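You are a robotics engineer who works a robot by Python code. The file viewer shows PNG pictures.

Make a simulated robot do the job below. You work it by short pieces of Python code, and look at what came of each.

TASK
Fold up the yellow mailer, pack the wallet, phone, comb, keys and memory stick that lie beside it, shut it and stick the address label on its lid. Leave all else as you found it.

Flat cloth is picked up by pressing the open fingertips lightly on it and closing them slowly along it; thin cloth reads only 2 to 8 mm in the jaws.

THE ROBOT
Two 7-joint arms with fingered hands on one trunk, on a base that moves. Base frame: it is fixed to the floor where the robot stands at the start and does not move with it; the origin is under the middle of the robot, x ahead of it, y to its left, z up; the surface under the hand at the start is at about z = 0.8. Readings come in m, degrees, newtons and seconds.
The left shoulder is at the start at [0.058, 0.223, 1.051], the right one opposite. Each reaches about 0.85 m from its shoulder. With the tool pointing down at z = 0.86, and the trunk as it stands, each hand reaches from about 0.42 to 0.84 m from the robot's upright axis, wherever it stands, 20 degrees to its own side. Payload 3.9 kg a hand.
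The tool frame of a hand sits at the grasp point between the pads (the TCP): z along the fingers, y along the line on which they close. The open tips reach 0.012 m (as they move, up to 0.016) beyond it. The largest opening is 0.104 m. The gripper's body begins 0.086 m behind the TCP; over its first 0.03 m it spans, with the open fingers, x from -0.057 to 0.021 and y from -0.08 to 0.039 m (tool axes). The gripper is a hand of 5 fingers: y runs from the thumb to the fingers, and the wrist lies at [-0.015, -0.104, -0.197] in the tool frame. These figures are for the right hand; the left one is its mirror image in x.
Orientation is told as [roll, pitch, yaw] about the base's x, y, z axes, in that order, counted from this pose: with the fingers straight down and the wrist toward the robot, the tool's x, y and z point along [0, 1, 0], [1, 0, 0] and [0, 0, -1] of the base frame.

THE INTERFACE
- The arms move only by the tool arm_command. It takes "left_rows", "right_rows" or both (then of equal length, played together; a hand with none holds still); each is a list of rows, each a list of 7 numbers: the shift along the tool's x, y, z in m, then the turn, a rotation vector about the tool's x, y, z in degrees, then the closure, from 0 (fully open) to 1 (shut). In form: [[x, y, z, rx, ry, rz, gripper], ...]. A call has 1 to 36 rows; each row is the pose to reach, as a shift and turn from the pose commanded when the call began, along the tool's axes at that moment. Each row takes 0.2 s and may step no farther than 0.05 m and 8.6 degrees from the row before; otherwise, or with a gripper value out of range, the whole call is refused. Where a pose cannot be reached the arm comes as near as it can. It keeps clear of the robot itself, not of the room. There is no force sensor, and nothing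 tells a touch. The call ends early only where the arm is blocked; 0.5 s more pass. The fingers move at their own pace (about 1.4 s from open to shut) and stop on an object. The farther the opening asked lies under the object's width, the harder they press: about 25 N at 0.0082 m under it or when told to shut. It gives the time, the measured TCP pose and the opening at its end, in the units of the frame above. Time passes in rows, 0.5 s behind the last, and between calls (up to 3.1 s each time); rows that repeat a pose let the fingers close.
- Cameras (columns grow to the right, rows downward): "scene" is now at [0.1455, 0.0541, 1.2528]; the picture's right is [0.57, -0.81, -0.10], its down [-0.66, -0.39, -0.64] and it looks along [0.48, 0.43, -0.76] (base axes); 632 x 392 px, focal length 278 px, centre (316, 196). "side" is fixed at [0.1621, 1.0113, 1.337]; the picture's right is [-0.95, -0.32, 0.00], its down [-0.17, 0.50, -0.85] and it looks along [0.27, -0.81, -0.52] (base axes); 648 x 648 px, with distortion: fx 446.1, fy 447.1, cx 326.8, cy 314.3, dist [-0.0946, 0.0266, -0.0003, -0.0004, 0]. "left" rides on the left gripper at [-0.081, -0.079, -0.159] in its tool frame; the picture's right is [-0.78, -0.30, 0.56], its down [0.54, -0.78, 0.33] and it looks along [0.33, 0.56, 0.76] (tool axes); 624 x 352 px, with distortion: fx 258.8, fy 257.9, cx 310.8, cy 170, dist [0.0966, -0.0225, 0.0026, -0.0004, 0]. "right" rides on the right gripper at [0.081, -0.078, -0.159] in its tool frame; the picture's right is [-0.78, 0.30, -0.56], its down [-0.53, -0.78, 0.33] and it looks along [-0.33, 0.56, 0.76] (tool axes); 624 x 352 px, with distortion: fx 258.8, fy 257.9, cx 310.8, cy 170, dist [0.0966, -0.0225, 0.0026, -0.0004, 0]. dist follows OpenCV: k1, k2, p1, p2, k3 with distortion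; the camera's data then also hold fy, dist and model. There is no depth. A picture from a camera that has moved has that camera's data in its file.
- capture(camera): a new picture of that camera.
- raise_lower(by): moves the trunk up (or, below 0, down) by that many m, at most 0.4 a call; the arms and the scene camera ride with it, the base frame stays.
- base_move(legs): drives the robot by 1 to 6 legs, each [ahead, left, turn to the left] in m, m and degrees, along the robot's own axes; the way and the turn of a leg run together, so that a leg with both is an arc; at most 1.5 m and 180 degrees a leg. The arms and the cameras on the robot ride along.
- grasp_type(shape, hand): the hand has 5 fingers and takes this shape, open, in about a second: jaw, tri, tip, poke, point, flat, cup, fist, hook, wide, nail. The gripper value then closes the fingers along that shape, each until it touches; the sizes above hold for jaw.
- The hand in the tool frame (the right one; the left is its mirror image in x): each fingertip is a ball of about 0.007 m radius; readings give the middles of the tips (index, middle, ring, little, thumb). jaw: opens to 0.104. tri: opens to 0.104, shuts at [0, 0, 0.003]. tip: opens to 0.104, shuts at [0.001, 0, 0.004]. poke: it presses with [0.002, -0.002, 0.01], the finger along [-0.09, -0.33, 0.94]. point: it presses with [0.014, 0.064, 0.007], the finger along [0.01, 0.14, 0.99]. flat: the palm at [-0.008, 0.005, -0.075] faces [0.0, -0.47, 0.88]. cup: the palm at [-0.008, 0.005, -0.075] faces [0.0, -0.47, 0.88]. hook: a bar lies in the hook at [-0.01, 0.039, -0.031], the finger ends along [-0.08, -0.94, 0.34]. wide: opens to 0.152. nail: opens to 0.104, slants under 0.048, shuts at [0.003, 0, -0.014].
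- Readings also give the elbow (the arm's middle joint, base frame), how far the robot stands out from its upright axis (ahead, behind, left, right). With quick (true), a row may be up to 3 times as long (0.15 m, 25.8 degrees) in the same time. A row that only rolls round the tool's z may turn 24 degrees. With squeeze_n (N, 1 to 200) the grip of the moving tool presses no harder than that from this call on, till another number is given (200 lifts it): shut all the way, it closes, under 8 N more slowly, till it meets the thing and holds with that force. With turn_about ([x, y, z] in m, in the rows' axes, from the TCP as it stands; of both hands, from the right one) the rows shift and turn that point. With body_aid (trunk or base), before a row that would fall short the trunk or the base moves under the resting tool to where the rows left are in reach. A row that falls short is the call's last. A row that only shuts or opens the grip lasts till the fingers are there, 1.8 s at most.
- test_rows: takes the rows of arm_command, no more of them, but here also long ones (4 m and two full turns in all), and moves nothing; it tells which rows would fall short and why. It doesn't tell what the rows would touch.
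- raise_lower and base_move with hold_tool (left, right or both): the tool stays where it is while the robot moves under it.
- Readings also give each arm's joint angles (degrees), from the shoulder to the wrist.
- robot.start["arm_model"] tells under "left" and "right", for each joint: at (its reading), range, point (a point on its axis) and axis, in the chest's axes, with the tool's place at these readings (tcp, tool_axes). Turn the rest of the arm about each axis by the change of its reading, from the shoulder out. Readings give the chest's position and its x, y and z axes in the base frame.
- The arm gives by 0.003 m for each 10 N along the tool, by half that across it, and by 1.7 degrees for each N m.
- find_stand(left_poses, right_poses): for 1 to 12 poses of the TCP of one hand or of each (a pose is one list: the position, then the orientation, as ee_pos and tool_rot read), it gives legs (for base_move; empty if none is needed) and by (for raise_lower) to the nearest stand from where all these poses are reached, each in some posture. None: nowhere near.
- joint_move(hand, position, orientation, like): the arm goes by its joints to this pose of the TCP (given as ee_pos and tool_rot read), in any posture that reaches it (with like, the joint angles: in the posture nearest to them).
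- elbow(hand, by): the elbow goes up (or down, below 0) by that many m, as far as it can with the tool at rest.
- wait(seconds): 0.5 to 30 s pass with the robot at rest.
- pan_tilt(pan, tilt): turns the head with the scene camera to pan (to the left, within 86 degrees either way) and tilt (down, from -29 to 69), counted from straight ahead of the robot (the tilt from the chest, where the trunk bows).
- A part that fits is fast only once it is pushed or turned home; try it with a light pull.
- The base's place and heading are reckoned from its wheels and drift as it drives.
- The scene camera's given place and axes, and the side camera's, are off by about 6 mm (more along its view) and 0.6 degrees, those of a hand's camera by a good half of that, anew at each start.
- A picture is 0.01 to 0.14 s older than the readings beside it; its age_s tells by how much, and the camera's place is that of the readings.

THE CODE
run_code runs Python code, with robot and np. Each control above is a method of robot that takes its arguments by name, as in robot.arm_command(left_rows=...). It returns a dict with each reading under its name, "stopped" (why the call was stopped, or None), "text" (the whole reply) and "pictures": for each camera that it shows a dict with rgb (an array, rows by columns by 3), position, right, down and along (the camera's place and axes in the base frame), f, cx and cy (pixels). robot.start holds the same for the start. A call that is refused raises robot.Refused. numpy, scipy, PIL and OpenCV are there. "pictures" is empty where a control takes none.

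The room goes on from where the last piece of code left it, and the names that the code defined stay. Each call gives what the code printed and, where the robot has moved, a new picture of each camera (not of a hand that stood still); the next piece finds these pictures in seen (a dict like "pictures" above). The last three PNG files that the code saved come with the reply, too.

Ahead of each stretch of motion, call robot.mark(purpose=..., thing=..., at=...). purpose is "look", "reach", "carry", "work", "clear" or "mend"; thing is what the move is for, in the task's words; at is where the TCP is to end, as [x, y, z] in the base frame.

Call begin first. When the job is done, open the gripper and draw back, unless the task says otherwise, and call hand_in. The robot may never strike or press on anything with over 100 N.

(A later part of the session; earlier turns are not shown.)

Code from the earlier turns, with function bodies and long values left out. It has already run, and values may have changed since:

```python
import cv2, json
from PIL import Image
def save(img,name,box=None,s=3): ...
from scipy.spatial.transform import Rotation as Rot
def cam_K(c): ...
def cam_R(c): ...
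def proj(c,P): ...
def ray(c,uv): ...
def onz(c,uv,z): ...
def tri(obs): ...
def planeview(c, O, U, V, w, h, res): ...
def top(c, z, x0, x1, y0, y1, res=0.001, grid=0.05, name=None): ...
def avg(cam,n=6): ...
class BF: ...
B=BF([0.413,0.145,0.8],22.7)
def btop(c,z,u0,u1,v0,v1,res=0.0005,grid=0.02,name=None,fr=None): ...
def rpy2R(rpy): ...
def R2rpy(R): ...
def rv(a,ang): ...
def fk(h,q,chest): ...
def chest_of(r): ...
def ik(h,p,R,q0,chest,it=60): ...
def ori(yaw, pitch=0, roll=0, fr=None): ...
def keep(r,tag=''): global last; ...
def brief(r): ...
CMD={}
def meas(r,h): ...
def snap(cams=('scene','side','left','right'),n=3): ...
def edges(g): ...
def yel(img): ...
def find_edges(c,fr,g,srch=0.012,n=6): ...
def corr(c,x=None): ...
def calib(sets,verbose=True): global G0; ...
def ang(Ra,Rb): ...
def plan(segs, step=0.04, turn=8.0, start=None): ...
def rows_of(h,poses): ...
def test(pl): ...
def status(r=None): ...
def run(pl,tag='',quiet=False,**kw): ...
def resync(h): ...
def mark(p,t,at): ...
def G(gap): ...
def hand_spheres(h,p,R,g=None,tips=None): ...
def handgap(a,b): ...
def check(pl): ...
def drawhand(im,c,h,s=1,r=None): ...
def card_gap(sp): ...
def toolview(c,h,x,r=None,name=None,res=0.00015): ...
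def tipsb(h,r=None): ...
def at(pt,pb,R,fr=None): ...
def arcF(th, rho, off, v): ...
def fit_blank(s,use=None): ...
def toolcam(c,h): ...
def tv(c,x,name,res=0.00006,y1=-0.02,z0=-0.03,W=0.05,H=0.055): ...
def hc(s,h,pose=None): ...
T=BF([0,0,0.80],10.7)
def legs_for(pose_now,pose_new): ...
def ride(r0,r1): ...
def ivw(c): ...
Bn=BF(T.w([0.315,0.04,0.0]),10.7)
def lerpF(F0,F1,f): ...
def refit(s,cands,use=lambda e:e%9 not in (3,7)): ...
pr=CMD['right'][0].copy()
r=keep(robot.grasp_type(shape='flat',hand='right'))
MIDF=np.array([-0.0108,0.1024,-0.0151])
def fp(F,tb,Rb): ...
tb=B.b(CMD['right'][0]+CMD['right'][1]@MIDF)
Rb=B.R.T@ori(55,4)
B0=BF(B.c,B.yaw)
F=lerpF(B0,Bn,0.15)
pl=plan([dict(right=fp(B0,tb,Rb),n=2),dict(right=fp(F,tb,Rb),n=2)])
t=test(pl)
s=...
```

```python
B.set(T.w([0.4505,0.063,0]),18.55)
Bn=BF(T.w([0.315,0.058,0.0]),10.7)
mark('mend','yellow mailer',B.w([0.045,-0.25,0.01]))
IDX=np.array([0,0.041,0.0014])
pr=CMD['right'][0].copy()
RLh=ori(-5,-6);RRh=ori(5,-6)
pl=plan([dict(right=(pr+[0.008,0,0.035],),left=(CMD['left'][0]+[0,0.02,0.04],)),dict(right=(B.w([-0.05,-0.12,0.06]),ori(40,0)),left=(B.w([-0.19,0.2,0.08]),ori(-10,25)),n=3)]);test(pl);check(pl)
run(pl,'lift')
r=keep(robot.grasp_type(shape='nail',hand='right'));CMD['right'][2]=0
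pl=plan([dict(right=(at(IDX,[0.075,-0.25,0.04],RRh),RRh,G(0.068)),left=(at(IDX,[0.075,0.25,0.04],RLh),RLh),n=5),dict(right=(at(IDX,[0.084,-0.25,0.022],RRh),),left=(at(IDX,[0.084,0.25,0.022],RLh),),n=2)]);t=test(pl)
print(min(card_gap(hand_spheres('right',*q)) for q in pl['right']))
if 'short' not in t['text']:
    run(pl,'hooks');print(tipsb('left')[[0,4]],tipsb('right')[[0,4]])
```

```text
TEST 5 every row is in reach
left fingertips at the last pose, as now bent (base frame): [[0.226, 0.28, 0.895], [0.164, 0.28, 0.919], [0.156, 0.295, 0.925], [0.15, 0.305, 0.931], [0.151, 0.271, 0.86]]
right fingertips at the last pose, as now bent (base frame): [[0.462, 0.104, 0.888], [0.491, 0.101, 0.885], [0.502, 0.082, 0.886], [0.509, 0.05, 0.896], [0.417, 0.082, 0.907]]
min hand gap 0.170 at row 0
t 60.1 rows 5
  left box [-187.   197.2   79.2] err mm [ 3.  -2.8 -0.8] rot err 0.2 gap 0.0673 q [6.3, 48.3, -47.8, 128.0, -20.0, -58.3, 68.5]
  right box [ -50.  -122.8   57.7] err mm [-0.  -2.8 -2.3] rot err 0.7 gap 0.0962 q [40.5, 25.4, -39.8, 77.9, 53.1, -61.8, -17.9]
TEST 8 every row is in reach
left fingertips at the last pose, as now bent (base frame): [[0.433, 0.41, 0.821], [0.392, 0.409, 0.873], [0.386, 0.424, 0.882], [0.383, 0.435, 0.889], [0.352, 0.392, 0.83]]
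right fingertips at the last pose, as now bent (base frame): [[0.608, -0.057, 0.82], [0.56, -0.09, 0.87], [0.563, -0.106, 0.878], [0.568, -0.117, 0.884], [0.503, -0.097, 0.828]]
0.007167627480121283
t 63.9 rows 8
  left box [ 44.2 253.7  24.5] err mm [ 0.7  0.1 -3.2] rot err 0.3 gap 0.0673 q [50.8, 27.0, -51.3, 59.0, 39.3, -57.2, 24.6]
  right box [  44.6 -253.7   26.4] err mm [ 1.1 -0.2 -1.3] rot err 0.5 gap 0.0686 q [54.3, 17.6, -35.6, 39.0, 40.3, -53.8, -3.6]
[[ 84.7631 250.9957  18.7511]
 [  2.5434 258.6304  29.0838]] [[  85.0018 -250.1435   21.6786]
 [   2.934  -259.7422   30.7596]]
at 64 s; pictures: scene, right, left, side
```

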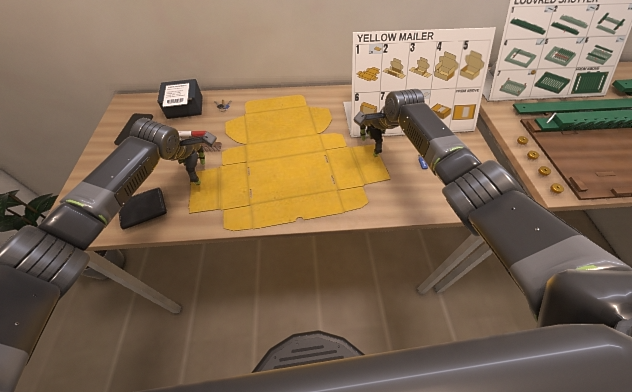

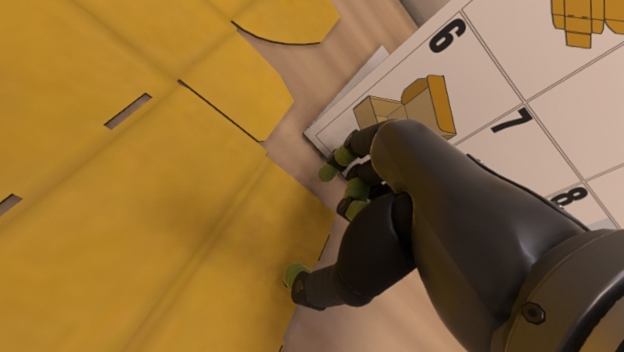

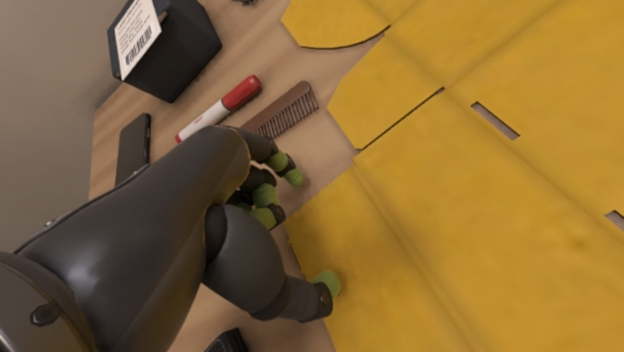

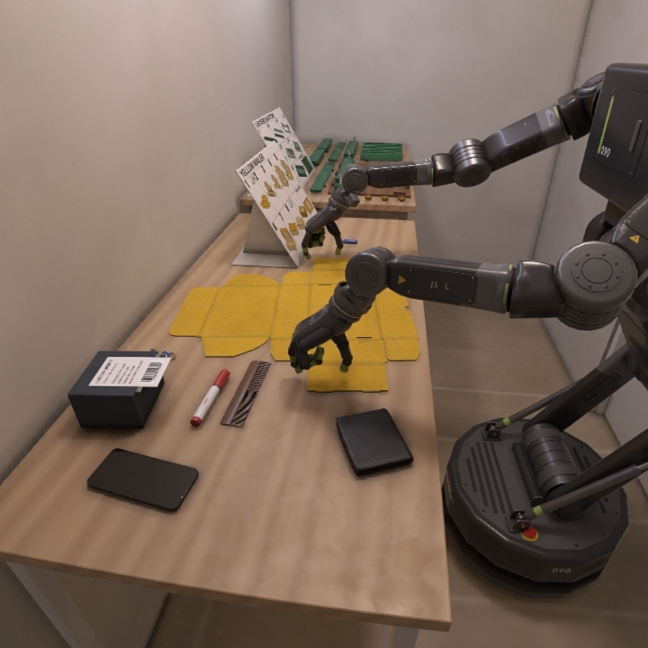

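```python
KP={h:np.diag([0.003]*3+[np.radians(0.5)]*3)**2 for h in CMD};KLAST={h:CMD[h][0].copy() for h in CMD}
def skew(v): return np.array([[0,-v[2],v[1]],[v[2],0,-v[0]],[-v[1],v[0],0]])
def kreset(h): KP[h]=np.diag([0.004]*3+[np.radians(0.7)]*3)**2;KLAST[h]=CMD[h][0].copy()
def kupd(*hs):
    for h in hs:
        d=CMD[h][0]-KLAST[h];F=np.eye(6);F[:3,3:]=-skew(d);P=F@KP[h]@F.T+np.diag([0.0004]*3+[np.radians(0.03)]*3)**2
        p,R=meas(last,h);y=np.r_[p-CMD[h][0],Rot.from_matrix(R@CMD[h][1].T).as_rotvec()]
        K=P@np.linalg.inv(P+np.diag([0.0009]*3+[np.radians(0.2)]*3)**2);d=K@y;KP[h]=(np.eye(6)-K)@P
        CMD[h][0]=CMD[h][0]+d[:3];CMD[h][1]=Rot.from_rotvec(d[3:]).as_matrix()@CMD[h][1];KLAST[h]=CMD[h][0].copy()
kupd('left','right')
s=snap(('scene','right','left'),n=2);refit(s,[BF(B.c,B.yaw)],use=lambda e:True)
B0=BF(B.c,B.yaw)
def hooks(F,u,z): 
    a=ori(-5,-6,fr=F);b=ori(5,-6,fr=F)
    return dict(left=(at(IDX,[u,0.25,z],a,F),a),right=(at(IDX,[u,-0.25,z],b,F),b))
mark('carry','yellow mailer',Bn.w([0.03,0.25,0.01]))
F=lerpF(B0,Bn,0.25)
pl=plan([dict(hooks(B0,0.081,0.007),n=2),dict(hooks(B0,0.069,0.007),n=1),dict(hooks(F,0.069,0.007),n=2)]);t=test(pl)
if 'short' not in t['text']:
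    run(pl,'pull');print(tipsb('left')[[0,4]],tipsb('right')[[0,4]])
    s=snap(('scene','right','left'),n=2)
    refit(s,[lerpF(B0,F,f) for f in np.linspace(0,1,6)]);print('wanted',T.b(F.c),F.yaw)
```

```text
shift [-0.7643 -0.1536  0.    ] 0.023119671230020344 n 148 rms 0.643071918834784
shift [-0.0609 -0.0225  0.    ] 0.004043245003284568 n 149 rms 1.0665601271087972
shift [-0.0046 -0.0007  0.    ] 0.00022000187685122796 n 149 rms 1.0636103381065898
T [0.4497 0.0627 0.    ] 18.577382918110157
TEST 5 every row is in reach
left fingertips at the last pose, as now bent (base frame): [[0.393, 0.397, 0.809], [0.352, 0.398, 0.861], [0.347, 0.413, 0.869], [0.344, 0.424, 0.876], [0.312, 0.383, 0.818]]
right fingertips at the last pose, as now bent (base frame): [[0.536, -0.083, 0.808], [0.502, -0.106, 0.86], [0.506, -0.122, 0.869], [0.51, -0.132, 0.876], [0.46, -0.115, 0.817]]
t 65.4 rows 5
  left box [  4.4 255.1  13. ] err mm [ 0.7 -0.8  0.3] rot err 0.6 gap 0.0672 q [45.1, 33.1, -52.5, 71.1, 38.2, -57.2, 28.6]
  right box [ -15.2 -249.5   15. ] err mm [-1.5  1.5  2.3] rot err 0.4 gap 0.0685 q [42.0, 26.4, -37.1, 63.7, 35.9, -59.2, 10.8]
[[ 45.6721 249.8989   7.3193]
 [-37.0107 261.863   17.2227]] [[  25.2685 -247.3924   10.2807]
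 [ -56.5417 -255.3022   19.1368]]
shift [-1.9936  0.6174  0.    ] -0.19182247401198183 n 103 rms 0.6980136138013674
shift [-0.2357  0.0253  0.    ] -0.004817609470656237 n 103 rms 0.7109979623572663
shift [-0.0297  0.0508  0.    ] -0.008004998814644892 n 104 rms 1.333734190613717
T [0.4137 0.062  0.    ] 16.403392106285335
wanted [0.416  0.0615 0.    ] 16.608037188582617
at 65 s; pictures: scene, right, left, side
```

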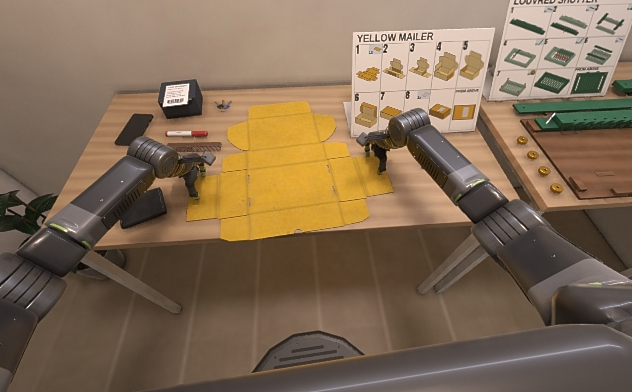

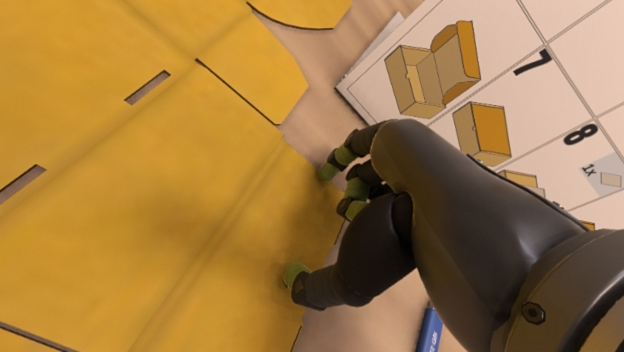

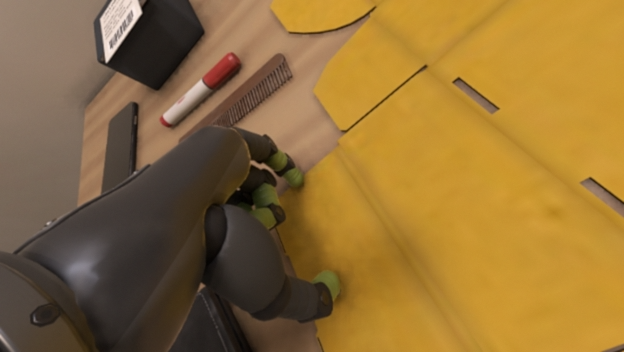

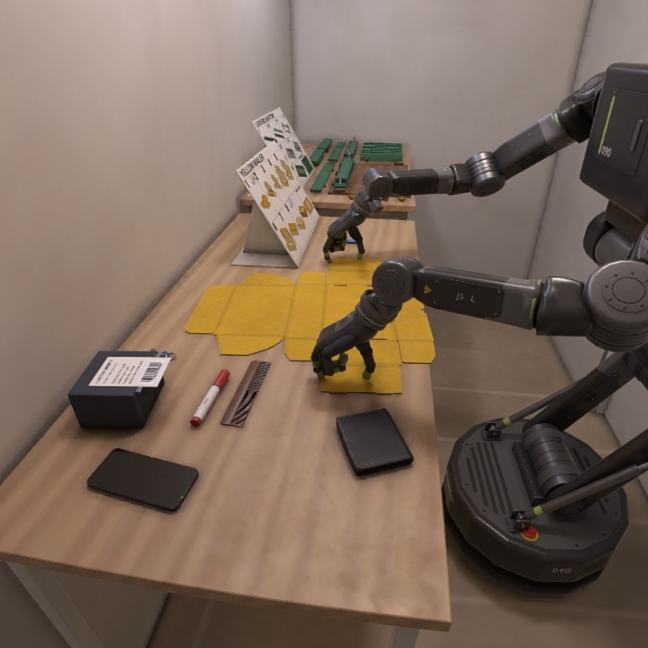

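```python
pl=plan([dict(hooks(Bn,0.0712,0.007),n=5)]);t=test(pl)
if 'short' not in t['text']:
    run(pl,'pull');print(tipsb('left')[[0,4]],tipsb('right')[[0,4]])
    s=snap(('scene','right','left'),n=2)
    refit(s,[lerpF(B0,Bn,f) for f in np.linspace(0.9,1.05,6)]);print('wanted',T.b(Bn.c),Bn.yaw)
```

```text
TEST 5 every row is in reach
left fingertips at the last pose, as now bent (base frame): [[0.324, 0.375, 0.808], [0.283, 0.38, 0.861], [0.279, 0.395, 0.869], [0.278, 0.406, 0.876], [0.241, 0.369, 0.818]]
right fingertips at the last pose, as now bent (base frame): [[0.416, -0.118, 0.807], [0.38, -0.137, 0.86], [0.382, -0.153, 0.868], [0.385, -0.164, 0.875], [0.338, -0.143, 0.817]]
t 67.6 rows 5
  left box [-40.7 256.3  14.6] err mm [2.2 1.2 1.9] rot err 0.3 gap 0.0676 q [36.7, 42.8, -51.9, 89.4, 38.4, -58.5, 30.7]
  right box [ -93.5 -249.    13.9] err mm [-0.3  0.6  1.2] rot err 0.3 gap 0.0685 q [21.3, 38.3, -32.7, 97.8, 27.4, -68.0, 31.6]
[[ -0.7165 249.646    9.6122]
 [-81.5921 265.7775  19.0399]] [[ -53.476  -250.1126    9.4009]
 [-135.2211 -251.0653   18.2652]]
shift [0.4664 1.0986 0.    ] -0.0051662388713360485 n 92 rms 0.6826971339961521
shift [ 0.0437 -0.1013  0.    ] 0.028045445866643703 n 92 rms 0.666314489648633
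shift [ 0.011  -0.0581  0.    ] 0.010824410792892536 n 93 rms 1.3517048963261835
T [0.3128 0.0588 0.    ] 10.576155959425996
wanted [0.315 0.058 0.   ] 10.7
at 68 s; pictures: scene, right, left, side
```

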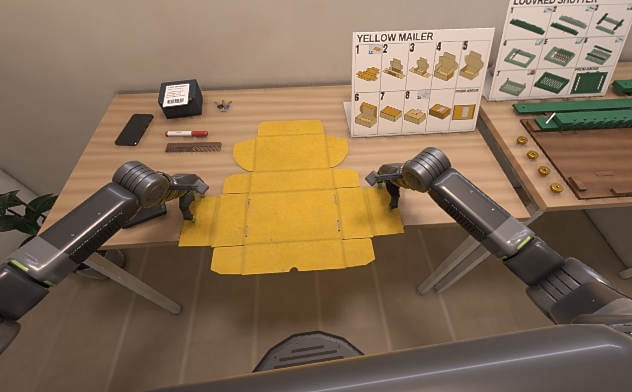

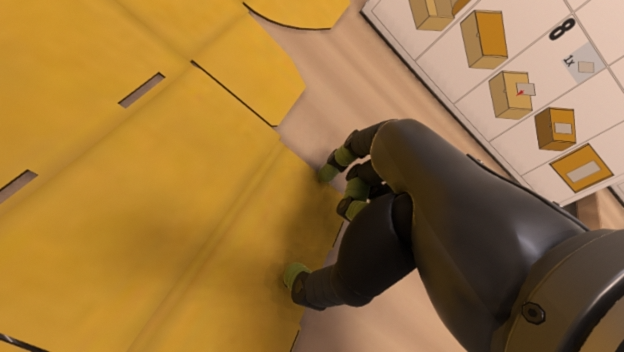

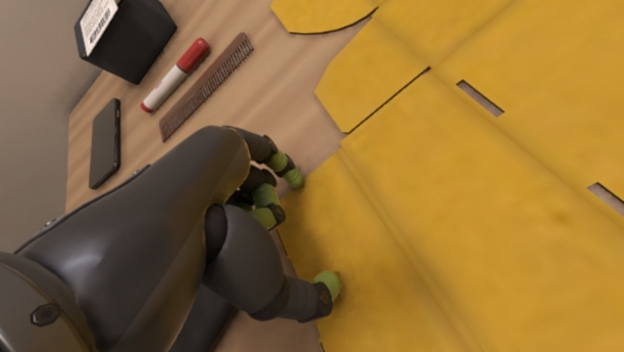

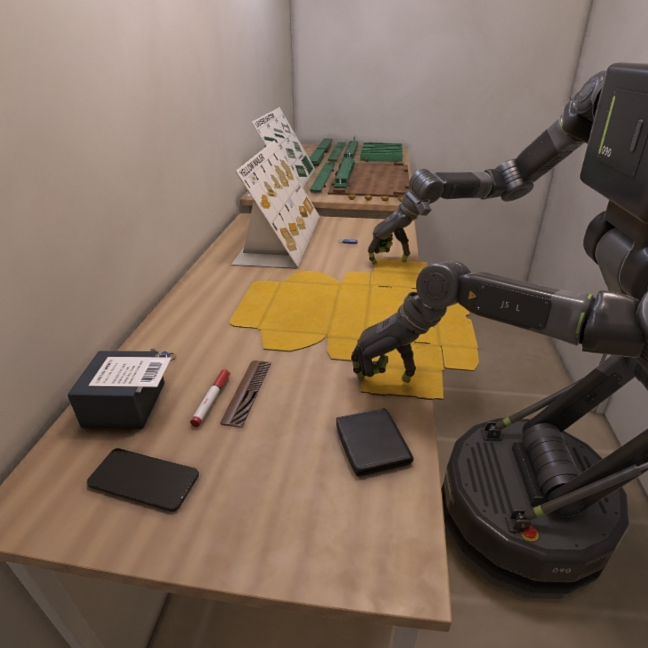

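```python
THB=np.array([0,-0.0406,0.0006])
RL=ori(-15,45);RH=ori(80,0)
mark('reach','yellow mailer front wall',at(THB,[-0.145,0.09,-0.013],RL))
l0=CMD['left'][0].copy();r0=CMD['right'][0].copy()
segs=[dict(left=(l0+B.R@[0.004,0,0.03],),right=(r0+B.R@[0.004,0,0.03],)),
      dict(left=(at(THB,[-0.14,0.19,0.045],ori(-12,25)),ori(-12,25)),right=(B.w([0.015,-0.13,0.05]),ori(45,0)),n=5),
      dict(left=(at(THB,[-0.182,0.11,0.012],RL),RL),right=(B.w([0.01,-0.05,0.03]),RH),n=5),
      dict(left=(at(THB,[-0.178,0.09,-0.014],RL),RL),right=(B.w([0.01,-0.045,0.015]),RH),n=2),
      dict(left=(at(THB,[-0.146,0.09,-0.014],RL),RL),right=(B.w([0.01,-0.045,0.0085]),RH),n=2)]
pl=plan(segs);t=test(pl);check(pl)
if 'short' not in t['text']:
    run(pl,'under front');print(tipsb('left')[[0,4]],tipsb('right')[[0,4]]);kupd('left')
```

```text
TEST 16 every row is in reach
left fingertips at the last pose, as now bent (base frame): [[0.195, 0.175, 0.844], [0.13, 0.188, 0.846], [0.123, 0.204, 0.85], [0.119, 0.216, 0.854], [0.136, 0.18, 0.786]]
right fingertips at the last pose, as now bent (base frame): [[0.315, 0.113, 0.807], [0.324, 0.069, 0.855], [0.34, 0.066, 0.863], [0.351, 0.065, 0.871], [0.318, 0.031, 0.808]]
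min hand gap 0.103 at row 15
t 71.4 rows 16
  left box [-120.2   83.7   16.8] err mm [-1.6  1.   1.7] rot err 0.2 gap 0.0668 q [-21.4, 24.3, -32.5, 109.8, -92.0, -18.7, 102.4]
  right box [  9.5 -46.6  12.2] err mm [-0.5 -1.6  3.7] rot err 0.6 gap 0.0685 q [39.2, 23.7, -52.4, 80.1, 66.9, -61.2, -41.9]
[[ -91.9179   75.9553   45.1356]
 [-148.6594   93.0043  -13.0177]] [[ 16.5539  -5.7409  11.1965]
 [  4.7158 -88.3543  12.4236]]
at 71 s; pictures: scene, right, left, side
```

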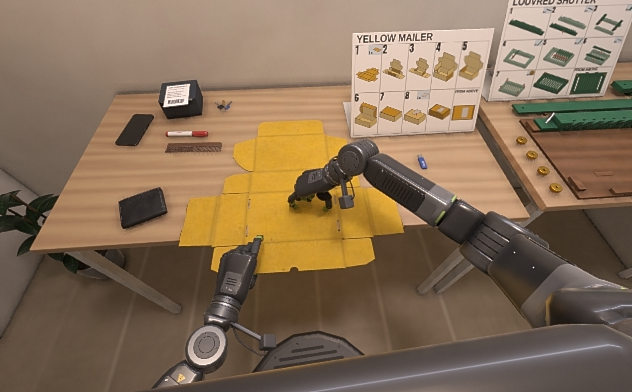

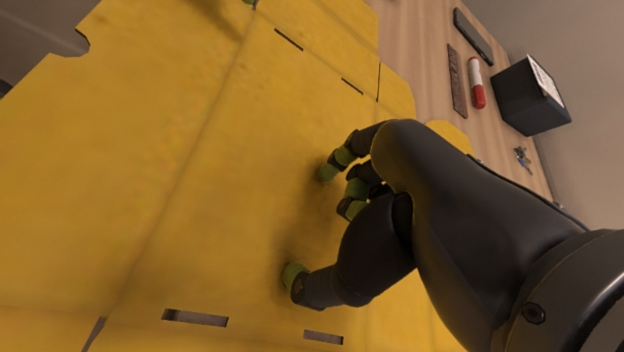

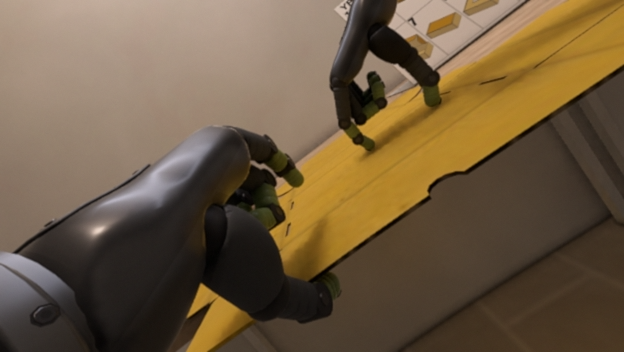

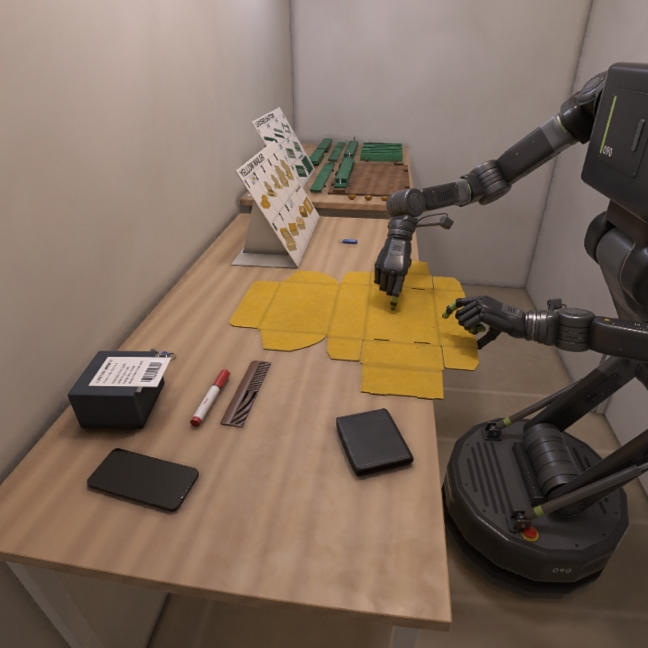

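```python
def fw(th,rho=0.065,v=0.09,off=0.009):
    R=ori(-15,np.interp(th,[20,110],[45,25]));return dict(left=(at(THB,arcF(th,rho,off,v),R),R))
mark('work','yellow mailer front wall',fw(112)['left'][0])
segs=[fw(th) for th in (0,8,20,35,50,65,80,95,105,112)]+[fw(th) for th in (100,85,72)]
pl=plan(segs);t=test(pl);check(pl)
if 'short' not in t['text']:
    run(pl,'front wall');print(tipsb('left')[[0,4]],tipsb('right')[[0,4]])
```

```text
TEST 13 every row is in reach
left fingertips at the last pose, as now bent (base frame): [[0.244, 0.179, 0.904], [0.181, 0.193, 0.919], [0.175, 0.21, 0.925], [0.171, 0.221, 0.93], [0.174, 0.187, 0.859]]
min hand gap 0.058 at row 9
t 75.3 rows 13
  left box [-72.3  82.5  81.8] err mm [ 3.   1.1 -0.9] rot err 0.3 gap 0.0668 q [-0.1, 34.7, -44.6, 123.8, -27.6, -43.0, 55.1]
  right box [ 11.2 -45.3  11.8] err mm [ 1.2 -0.3  3.3] rot err 0.6 gap 0.0676 q [39.3, 23.7, -52.3, 80.2, 67.1, -61.1, -42.2]
[[ -39.0312   73.4525  103.712 ]
 [-105.75     91.239    57.8346]] [[ 19.2001  -3.9855  10.8544]
 [  7.4587 -85.0821  11.9946]]
at 75 s; pictures: scene, left, side
```

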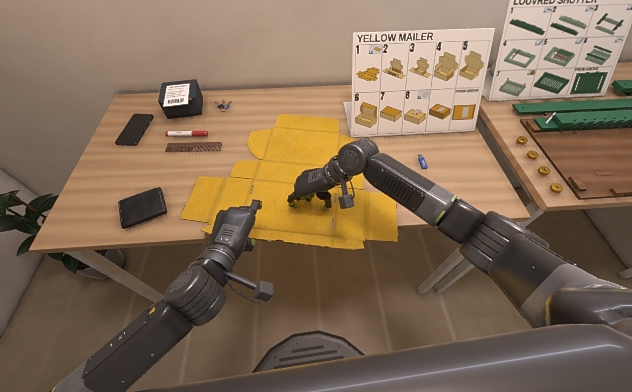

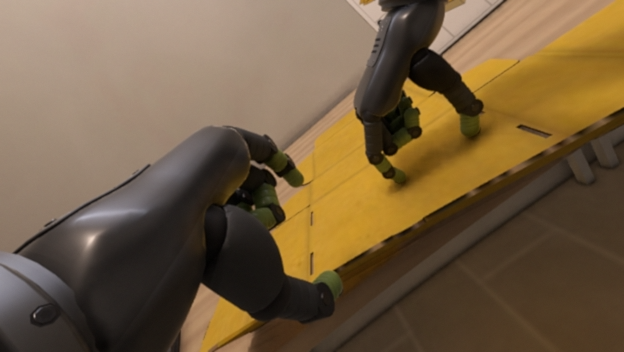

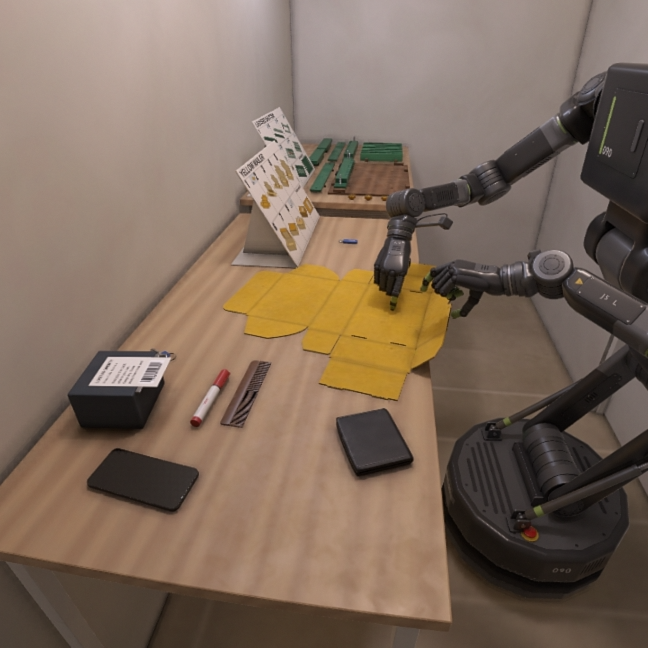

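```python
# flat polygons (mm) and hinges: name:(parent, hinge point, axis for positive fold, polygon)
def mk_panels():
    Pn={'base':(None,None,None,[(-79,-124),(79,-124),(79,124),(-79,124)])}
    Pn['front']=('base',(-79,0),(0,1),[(-79,-122.5),(-79,122.5),(-156,122.5),(-156,10.5),(-149,8),(-145.5,0),(-149,-8),(-156,-10.5),(-156,-122.5)])
    Pn['back']=('base',(79,0),(0,-1),[(79,-122),(157,-122),(157,122),(79,122)])
    Pn['lid']=('back',(157,0),(0,-1),[(157,-113),(309,-113),(309,113),(157,113)])
    Pn['tuck']=('lid',(309,0),(0,-1),[(309,-110),(362,-109.5),(375,-104),(381,-91),(381,91),(375,104),(362,109.5),(309,110)])
    for s,n in ((1,'L'),(-1,'R')):
        Pn['fe'+n]=('front',(0,s*122.5),(s,0),[(-81,s*122.5),(-82,s*193),(-86,s*197),(-137,s*197),(-151,s*172),(-154,s*122.5)])
        Pn['be'+n]=('back',(0,s*122),(s,0),[(81,s*122),(82,s*193),(86,s*197),(137,s*197),(151,s*172),(154,s*122)])
        Pn['df'+n]=('lid',(0,s*113),(s,0),[(158,s*113),(162,s*133),(172,s*149),(190,s*166),(221,s*183),(280,s*183),(301,s*113)])
        Pn['side'+n]=('base',(0,s*124),(s,0),[(-79.5,s*124),(79.5,s*124),(79.5,s*202.5),(-79.5,s*202.5)])
        Pn['strip'+n]=('side'+n,(0,s*202.5),(s,0),[(-75.5,s*202.5),(75.5,s*202.5),(75.5,s*209),(-75.5,s*209)])
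        Pn['in'+n]=('strip'+n,(0,s*209),(s,0),[(-75.5,s*209),(75.5,s*209),(72.7,s*286),(-72.7,s*286)])
    return Pn
PAN=mk_panels();ANG={k:0.0 for k in PAN if k!='base'}
def pan_tf(A):
    Tf={'base':(np.eye(3),np.zeros(3))}
    for k,(par,hp,ax,poly) in PAN.items():
        if par is None: continue
        Rp,tp_=Tf[par];Rk=rv([ax[0],ax[1],0],A[k]);h=np.array([hp[0],hp[1],0.75])/1000
        Tf[k]=(Rp@Rk,Rp@(h-Rk@h)+tp_)
    return Tf
def pan_pt(k,uv,A=None,off=0.0,Tf=None):
    Tf=Tf or pan_tf(A or ANG);uv=np.atleast_2d(np.array(uv,float));Rk,tk=Tf[k]
    o=np.c_[uv,np.full(len(uv),0.75+off)]/1000@Rk.T+tk
    return o if len(o)>1 else o[0]
def overlay(c,name=None,A=None,fr=None,box=None,s=3,col=(0,80,255),hands=False):
    c=corr(c);A=A or ANG;fr=fr or B;Tf=pan_tf(A)
    im=cv2.resize(c['rgb'],None,fx=s,fy=s,interpolation=cv2.INTER_CUBIC)
    for k,(par,hp,ax,poly) in PAN.items():
        poly=np.array(poly,float);pts=np.concatenate([np.linspace(a,b,8) for a,b in zip(poly,np.roll(poly,-1,0))])
        uv=(proj(c,fr.w(pan_pt(k,pts,Tf=Tf)))+0.5)*s-0.5
        for a,b in zip(uv[:-1],uv[1:]):
            if np.isfinite(a).all() and np.isfinite(b).all() and np.abs(np.r_[a,b]).max()<1e4: cv2.line(im,tuple(int(x) for x in np.round(a)),tuple(int(x) for x in np.round(b)),col,1,cv2.LINE_AA)
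    if box: im=im[box[1]*s:box[3]*s,box[0]*s:box[2]*s]
    if name: Image.fromarray(im).save(name)
    return im
s=snap(n=3)
cands=[BF(B.w([du,dv,0]),B.yaw+dy) for dy in np.arange(-18,-6,1.5) for du in (0,0.008,0.016,0.024) for dv in (-0.008,0,0.008)]
refit(s,cands)
ANG['front']=45
overlay(s['side'],'a.png',box=(210,240,480,410),s=5);overlay(s['scene'],'b.png',box=(160,100,420,280),s=5);overlay(s['right'],'c.png',s=2);
```

```text
shift [ 2.9865 -2.3571  0.    ] -0.07291407793138445 n 107 rms 1.404206324377199
shift [ 0.42   -0.1239  0.    ] 0.011427699494130698 n 106 rms 1.1370991161063488
shift [ 0.046  -0.0183  0.    ] 0.004049665183896335 n 106 rms 1.1507489011765943
T [0.3398 0.0637 0.    ] 0.01871924617263898
at 75 s; pictures: a.png, b.png, c.png
```

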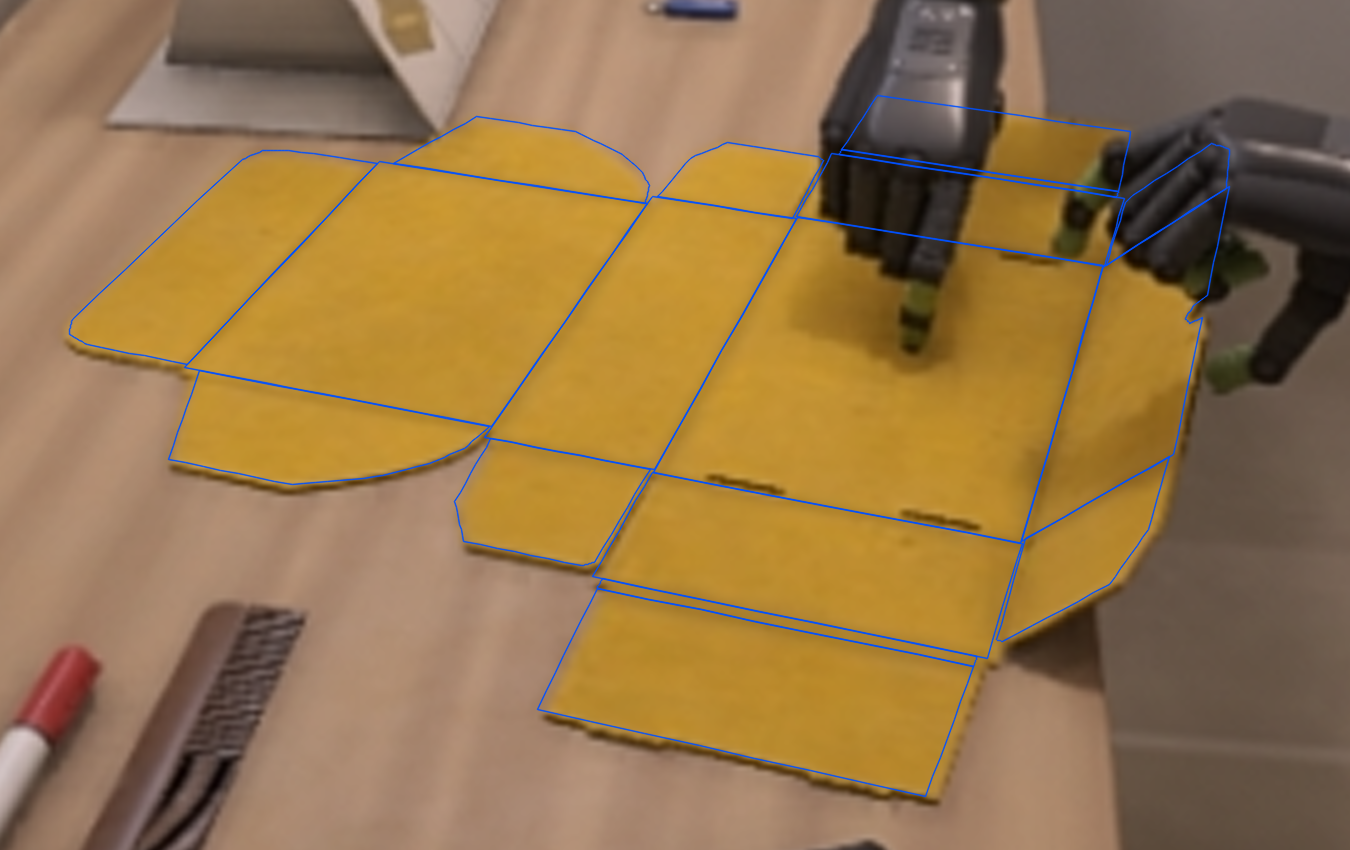

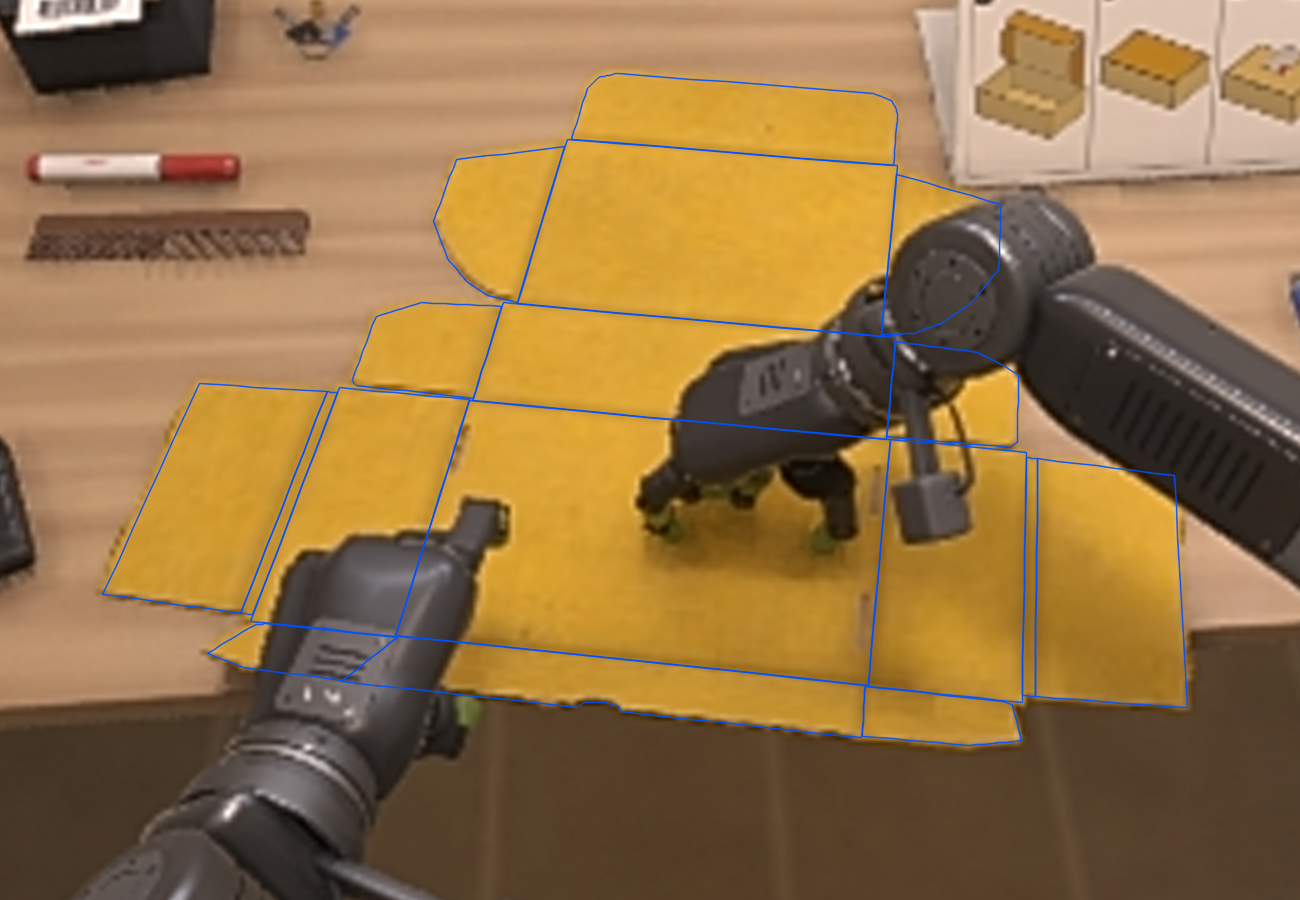

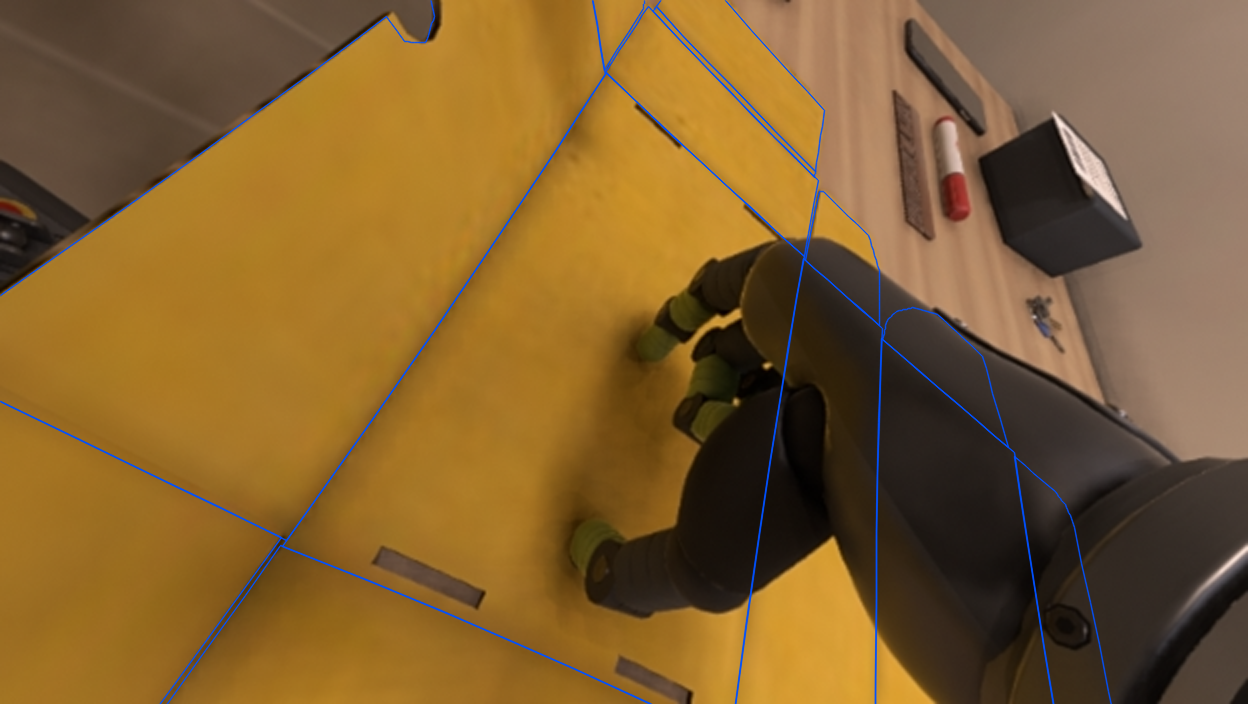

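```python
def spheres(h,p,R,g=None): return hand_spheres(h,p,R,tips=last[h+'_fingertips'])
def check(pl):
    n=len(next(iter(pl.values())));m=[]
    for i in range(n):
        s_={h:spheres(h,*(pl[h][i] if h in pl else CMD[h])) for h in CMD}; m.append(handgap(s_['left'],s_['right']))
    print('min hand gap %.3f at row %d'%(min(m),np.argmin(m)))
def pan_gap(sp,A,fr=None,only=None):
    fr=fr or B;Tf=pan_tf(A);q=fr.b(sp[:,:3]);out={}
    for k,(par,hp,ax,poly) in PAN.items():
        if only and k not in only: continue
        Rk,tk=Tf[k];l=(q-tk)@Rk*1000;cn=np.array(poly,np.float32)
        d=np.array([max(0,-cv2.pointPolygonTest(cn,(float(a),float(b)),True)) for a,b,_ in l])
        g=np.hypot(d,l[:,2]-0.75)-sp[:,3]*1000-0.75;i=np.argmin(g);out[k]=(round(float(g[i])),int(i))
    return out
RH=ori(80,0);hp=np.array([0.035,-0.025,0.005])
def fw(th,rho=0.062,v=0.085,off=0.009):
    R=ori(-3,np.interp(th,[45,135],[38,20]));return dict(left=(at(THB,arcF(th,rho,off,v),R),R))
r0=CMD['right'][0].copy()
segs=[dict(right=(r0+[0,0,0.012],),left=fw(28,0.085)['left']),dict(right=(B.w(hp+[0,0,0.016]),RH),left=fw(33,0.066)['left'],n=2),dict(right=(B.w(hp),RH),left=fw(40)['left'],n=2)]
segs+=[fw(th) for th in (52,66,80,94,106,116,124,130,130)]+[fw(th) for th in (115,98,82,70)]
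pl=plan(segs);t=test(pl);check(pl)
for th in (100,130,145): print(th,pan_gap(spheres('right',B.w(hp),RH),dict(ANG,front=th),only=['front','feR']),pan_gap(spheres('left',*fw(th)['left']),dict(ANG,front=th),only=['front','feL']))
```

```text
TEST 18 every row is in reach
left fingertips at the last pose, as now bent (base frame): [[0.283, 0.207, 0.9], [0.22, 0.219, 0.916], [0.214, 0.236, 0.921], [0.21, 0.247, 0.926], [0.213, 0.211, 0.856]]
right fingertips at the last pose, as now bent (base frame): [[0.365, 0.141, 0.804], [0.366, 0.094, 0.852], [0.381, 0.088, 0.86], [0.392, 0.086, 0.867], [0.354, 0.06, 0.805]]
min hand gap 0.048 at row 12
100 {'front': (74, 42), 'feR': (80, 11)} {'front': (2, 47), 'feL': (31, 47)}
130 {'front': (40, 42), 'feR': (58, 42)} {'front': (2, 47), 'feL': (31, 47)}
145 {'front': (31, 43), 'feR': (53, 43)} {'front': (1, 47), 'feL': (31, 47)}
at 75 s; pictures: scene, side
```

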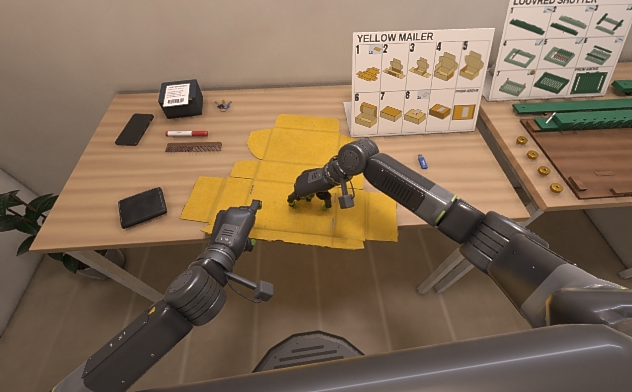

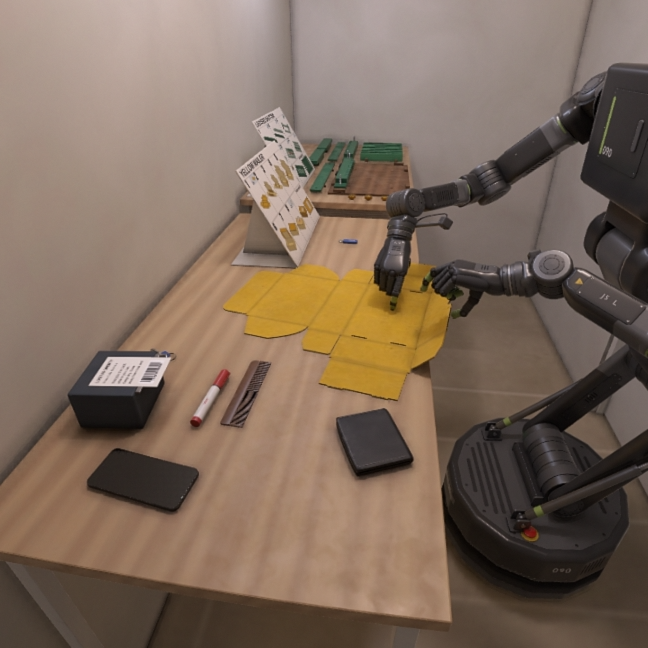

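```python
hp=np.array([0.03,-0.008,0.005])
def fw(th,rho=0.062,v=0.074,off=0.009):
    R=ori(-3,np.interp(th,[45,135],[38,20]));return dict(left=(at(THB,arcF(th,rho,off,v),R),R))
segs=[dict(right=(r0+[0,0,0.012],),left=fw(28,0.085)['left']),dict(right=(B.w(hp+[0,0,0.016]),RH),left=fw(33,0.066)['left'],n=2),dict(right=(B.w(hp),RH),left=fw(40)['left'],n=2)]
segs+=[fw(th) for th in (52,66,80,94,106,116,124,130,130)]+[fw(th) for th in (115,98,82,68)]
pl=plan(segs);t=test(pl);check(pl)
mark('mend','yellow mailer front wall',fw(130)['left'][0])
if 'short' not in t['text']:
    run(pl,'front wall 2');print(tipsb('left')[[0,4]],tipsb('right')[[0,4]])
    s=snap(n=3);refit(s,[BF(B.c,B.yaw)])
    ANG['front']=90
    overlay(s['side'],'a.png',box=(210,240,480,410),s=5);overlay(s['scene'],'b.png',box=(160,100,420,280),s=5);overlay(s['right'],'c.png',s=2);
```

```text
TEST 18 every row is in reach
left fingertips at the last pose, as now bent (base frame): [[0.281, 0.196, 0.9], [0.218, 0.208, 0.915], [0.212, 0.225, 0.92], [0.208, 0.236, 0.925], [0.212, 0.2, 0.855]]
right fingertips at the last pose, as now bent (base frame): [[0.36, 0.158, 0.804], [0.361, 0.111, 0.852], [0.376, 0.105, 0.86], [0.387, 0.103, 0.867], [0.349, 0.077, 0.805]]
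min hand gap 0.024 at row 12
t 79.4 rows 18
  left box [-75.2  73.6  77.3] err mm [ 1.8  1.4 -0.5] rot err 0.4 gap 0.0668 q [5.5, 33.6, -44.8, 117.7, -25.3, -41.8, 56.7]
  right box [31.6 -5.2 10.4] err mm [1.6 2.8 5.4] rot err 1.0 gap 0.0667 q [43.0, 15.3, -52.1, 69.7, 59.8, -56.9, -33.0]
[[ -40.9191   71.8394   99.3321]
 [-109.4653   77.0565   55.1292]] [[ 37.5406  33.9829   9.2743]
 [ 27.7328 -43.0024  11.2698]]
shift [3.5174 3.5062 0.    ] -2.110642868241279 n 60 rms 1.2236044079428157
shift [1.3926 0.5503 0.    ] -0.40265021173875004 n 93 rms 0.7455814314590011
shift [ 0.1584 -0.0463  0.    ] 7.699923483128757e-05 n 94 rms 0.7117466970123775
T [0.3455 0.0666 0.    ] -2.4944968345725584
at 79 s; pictures: scene, right, left, side, a.png, b.png, c.png
```

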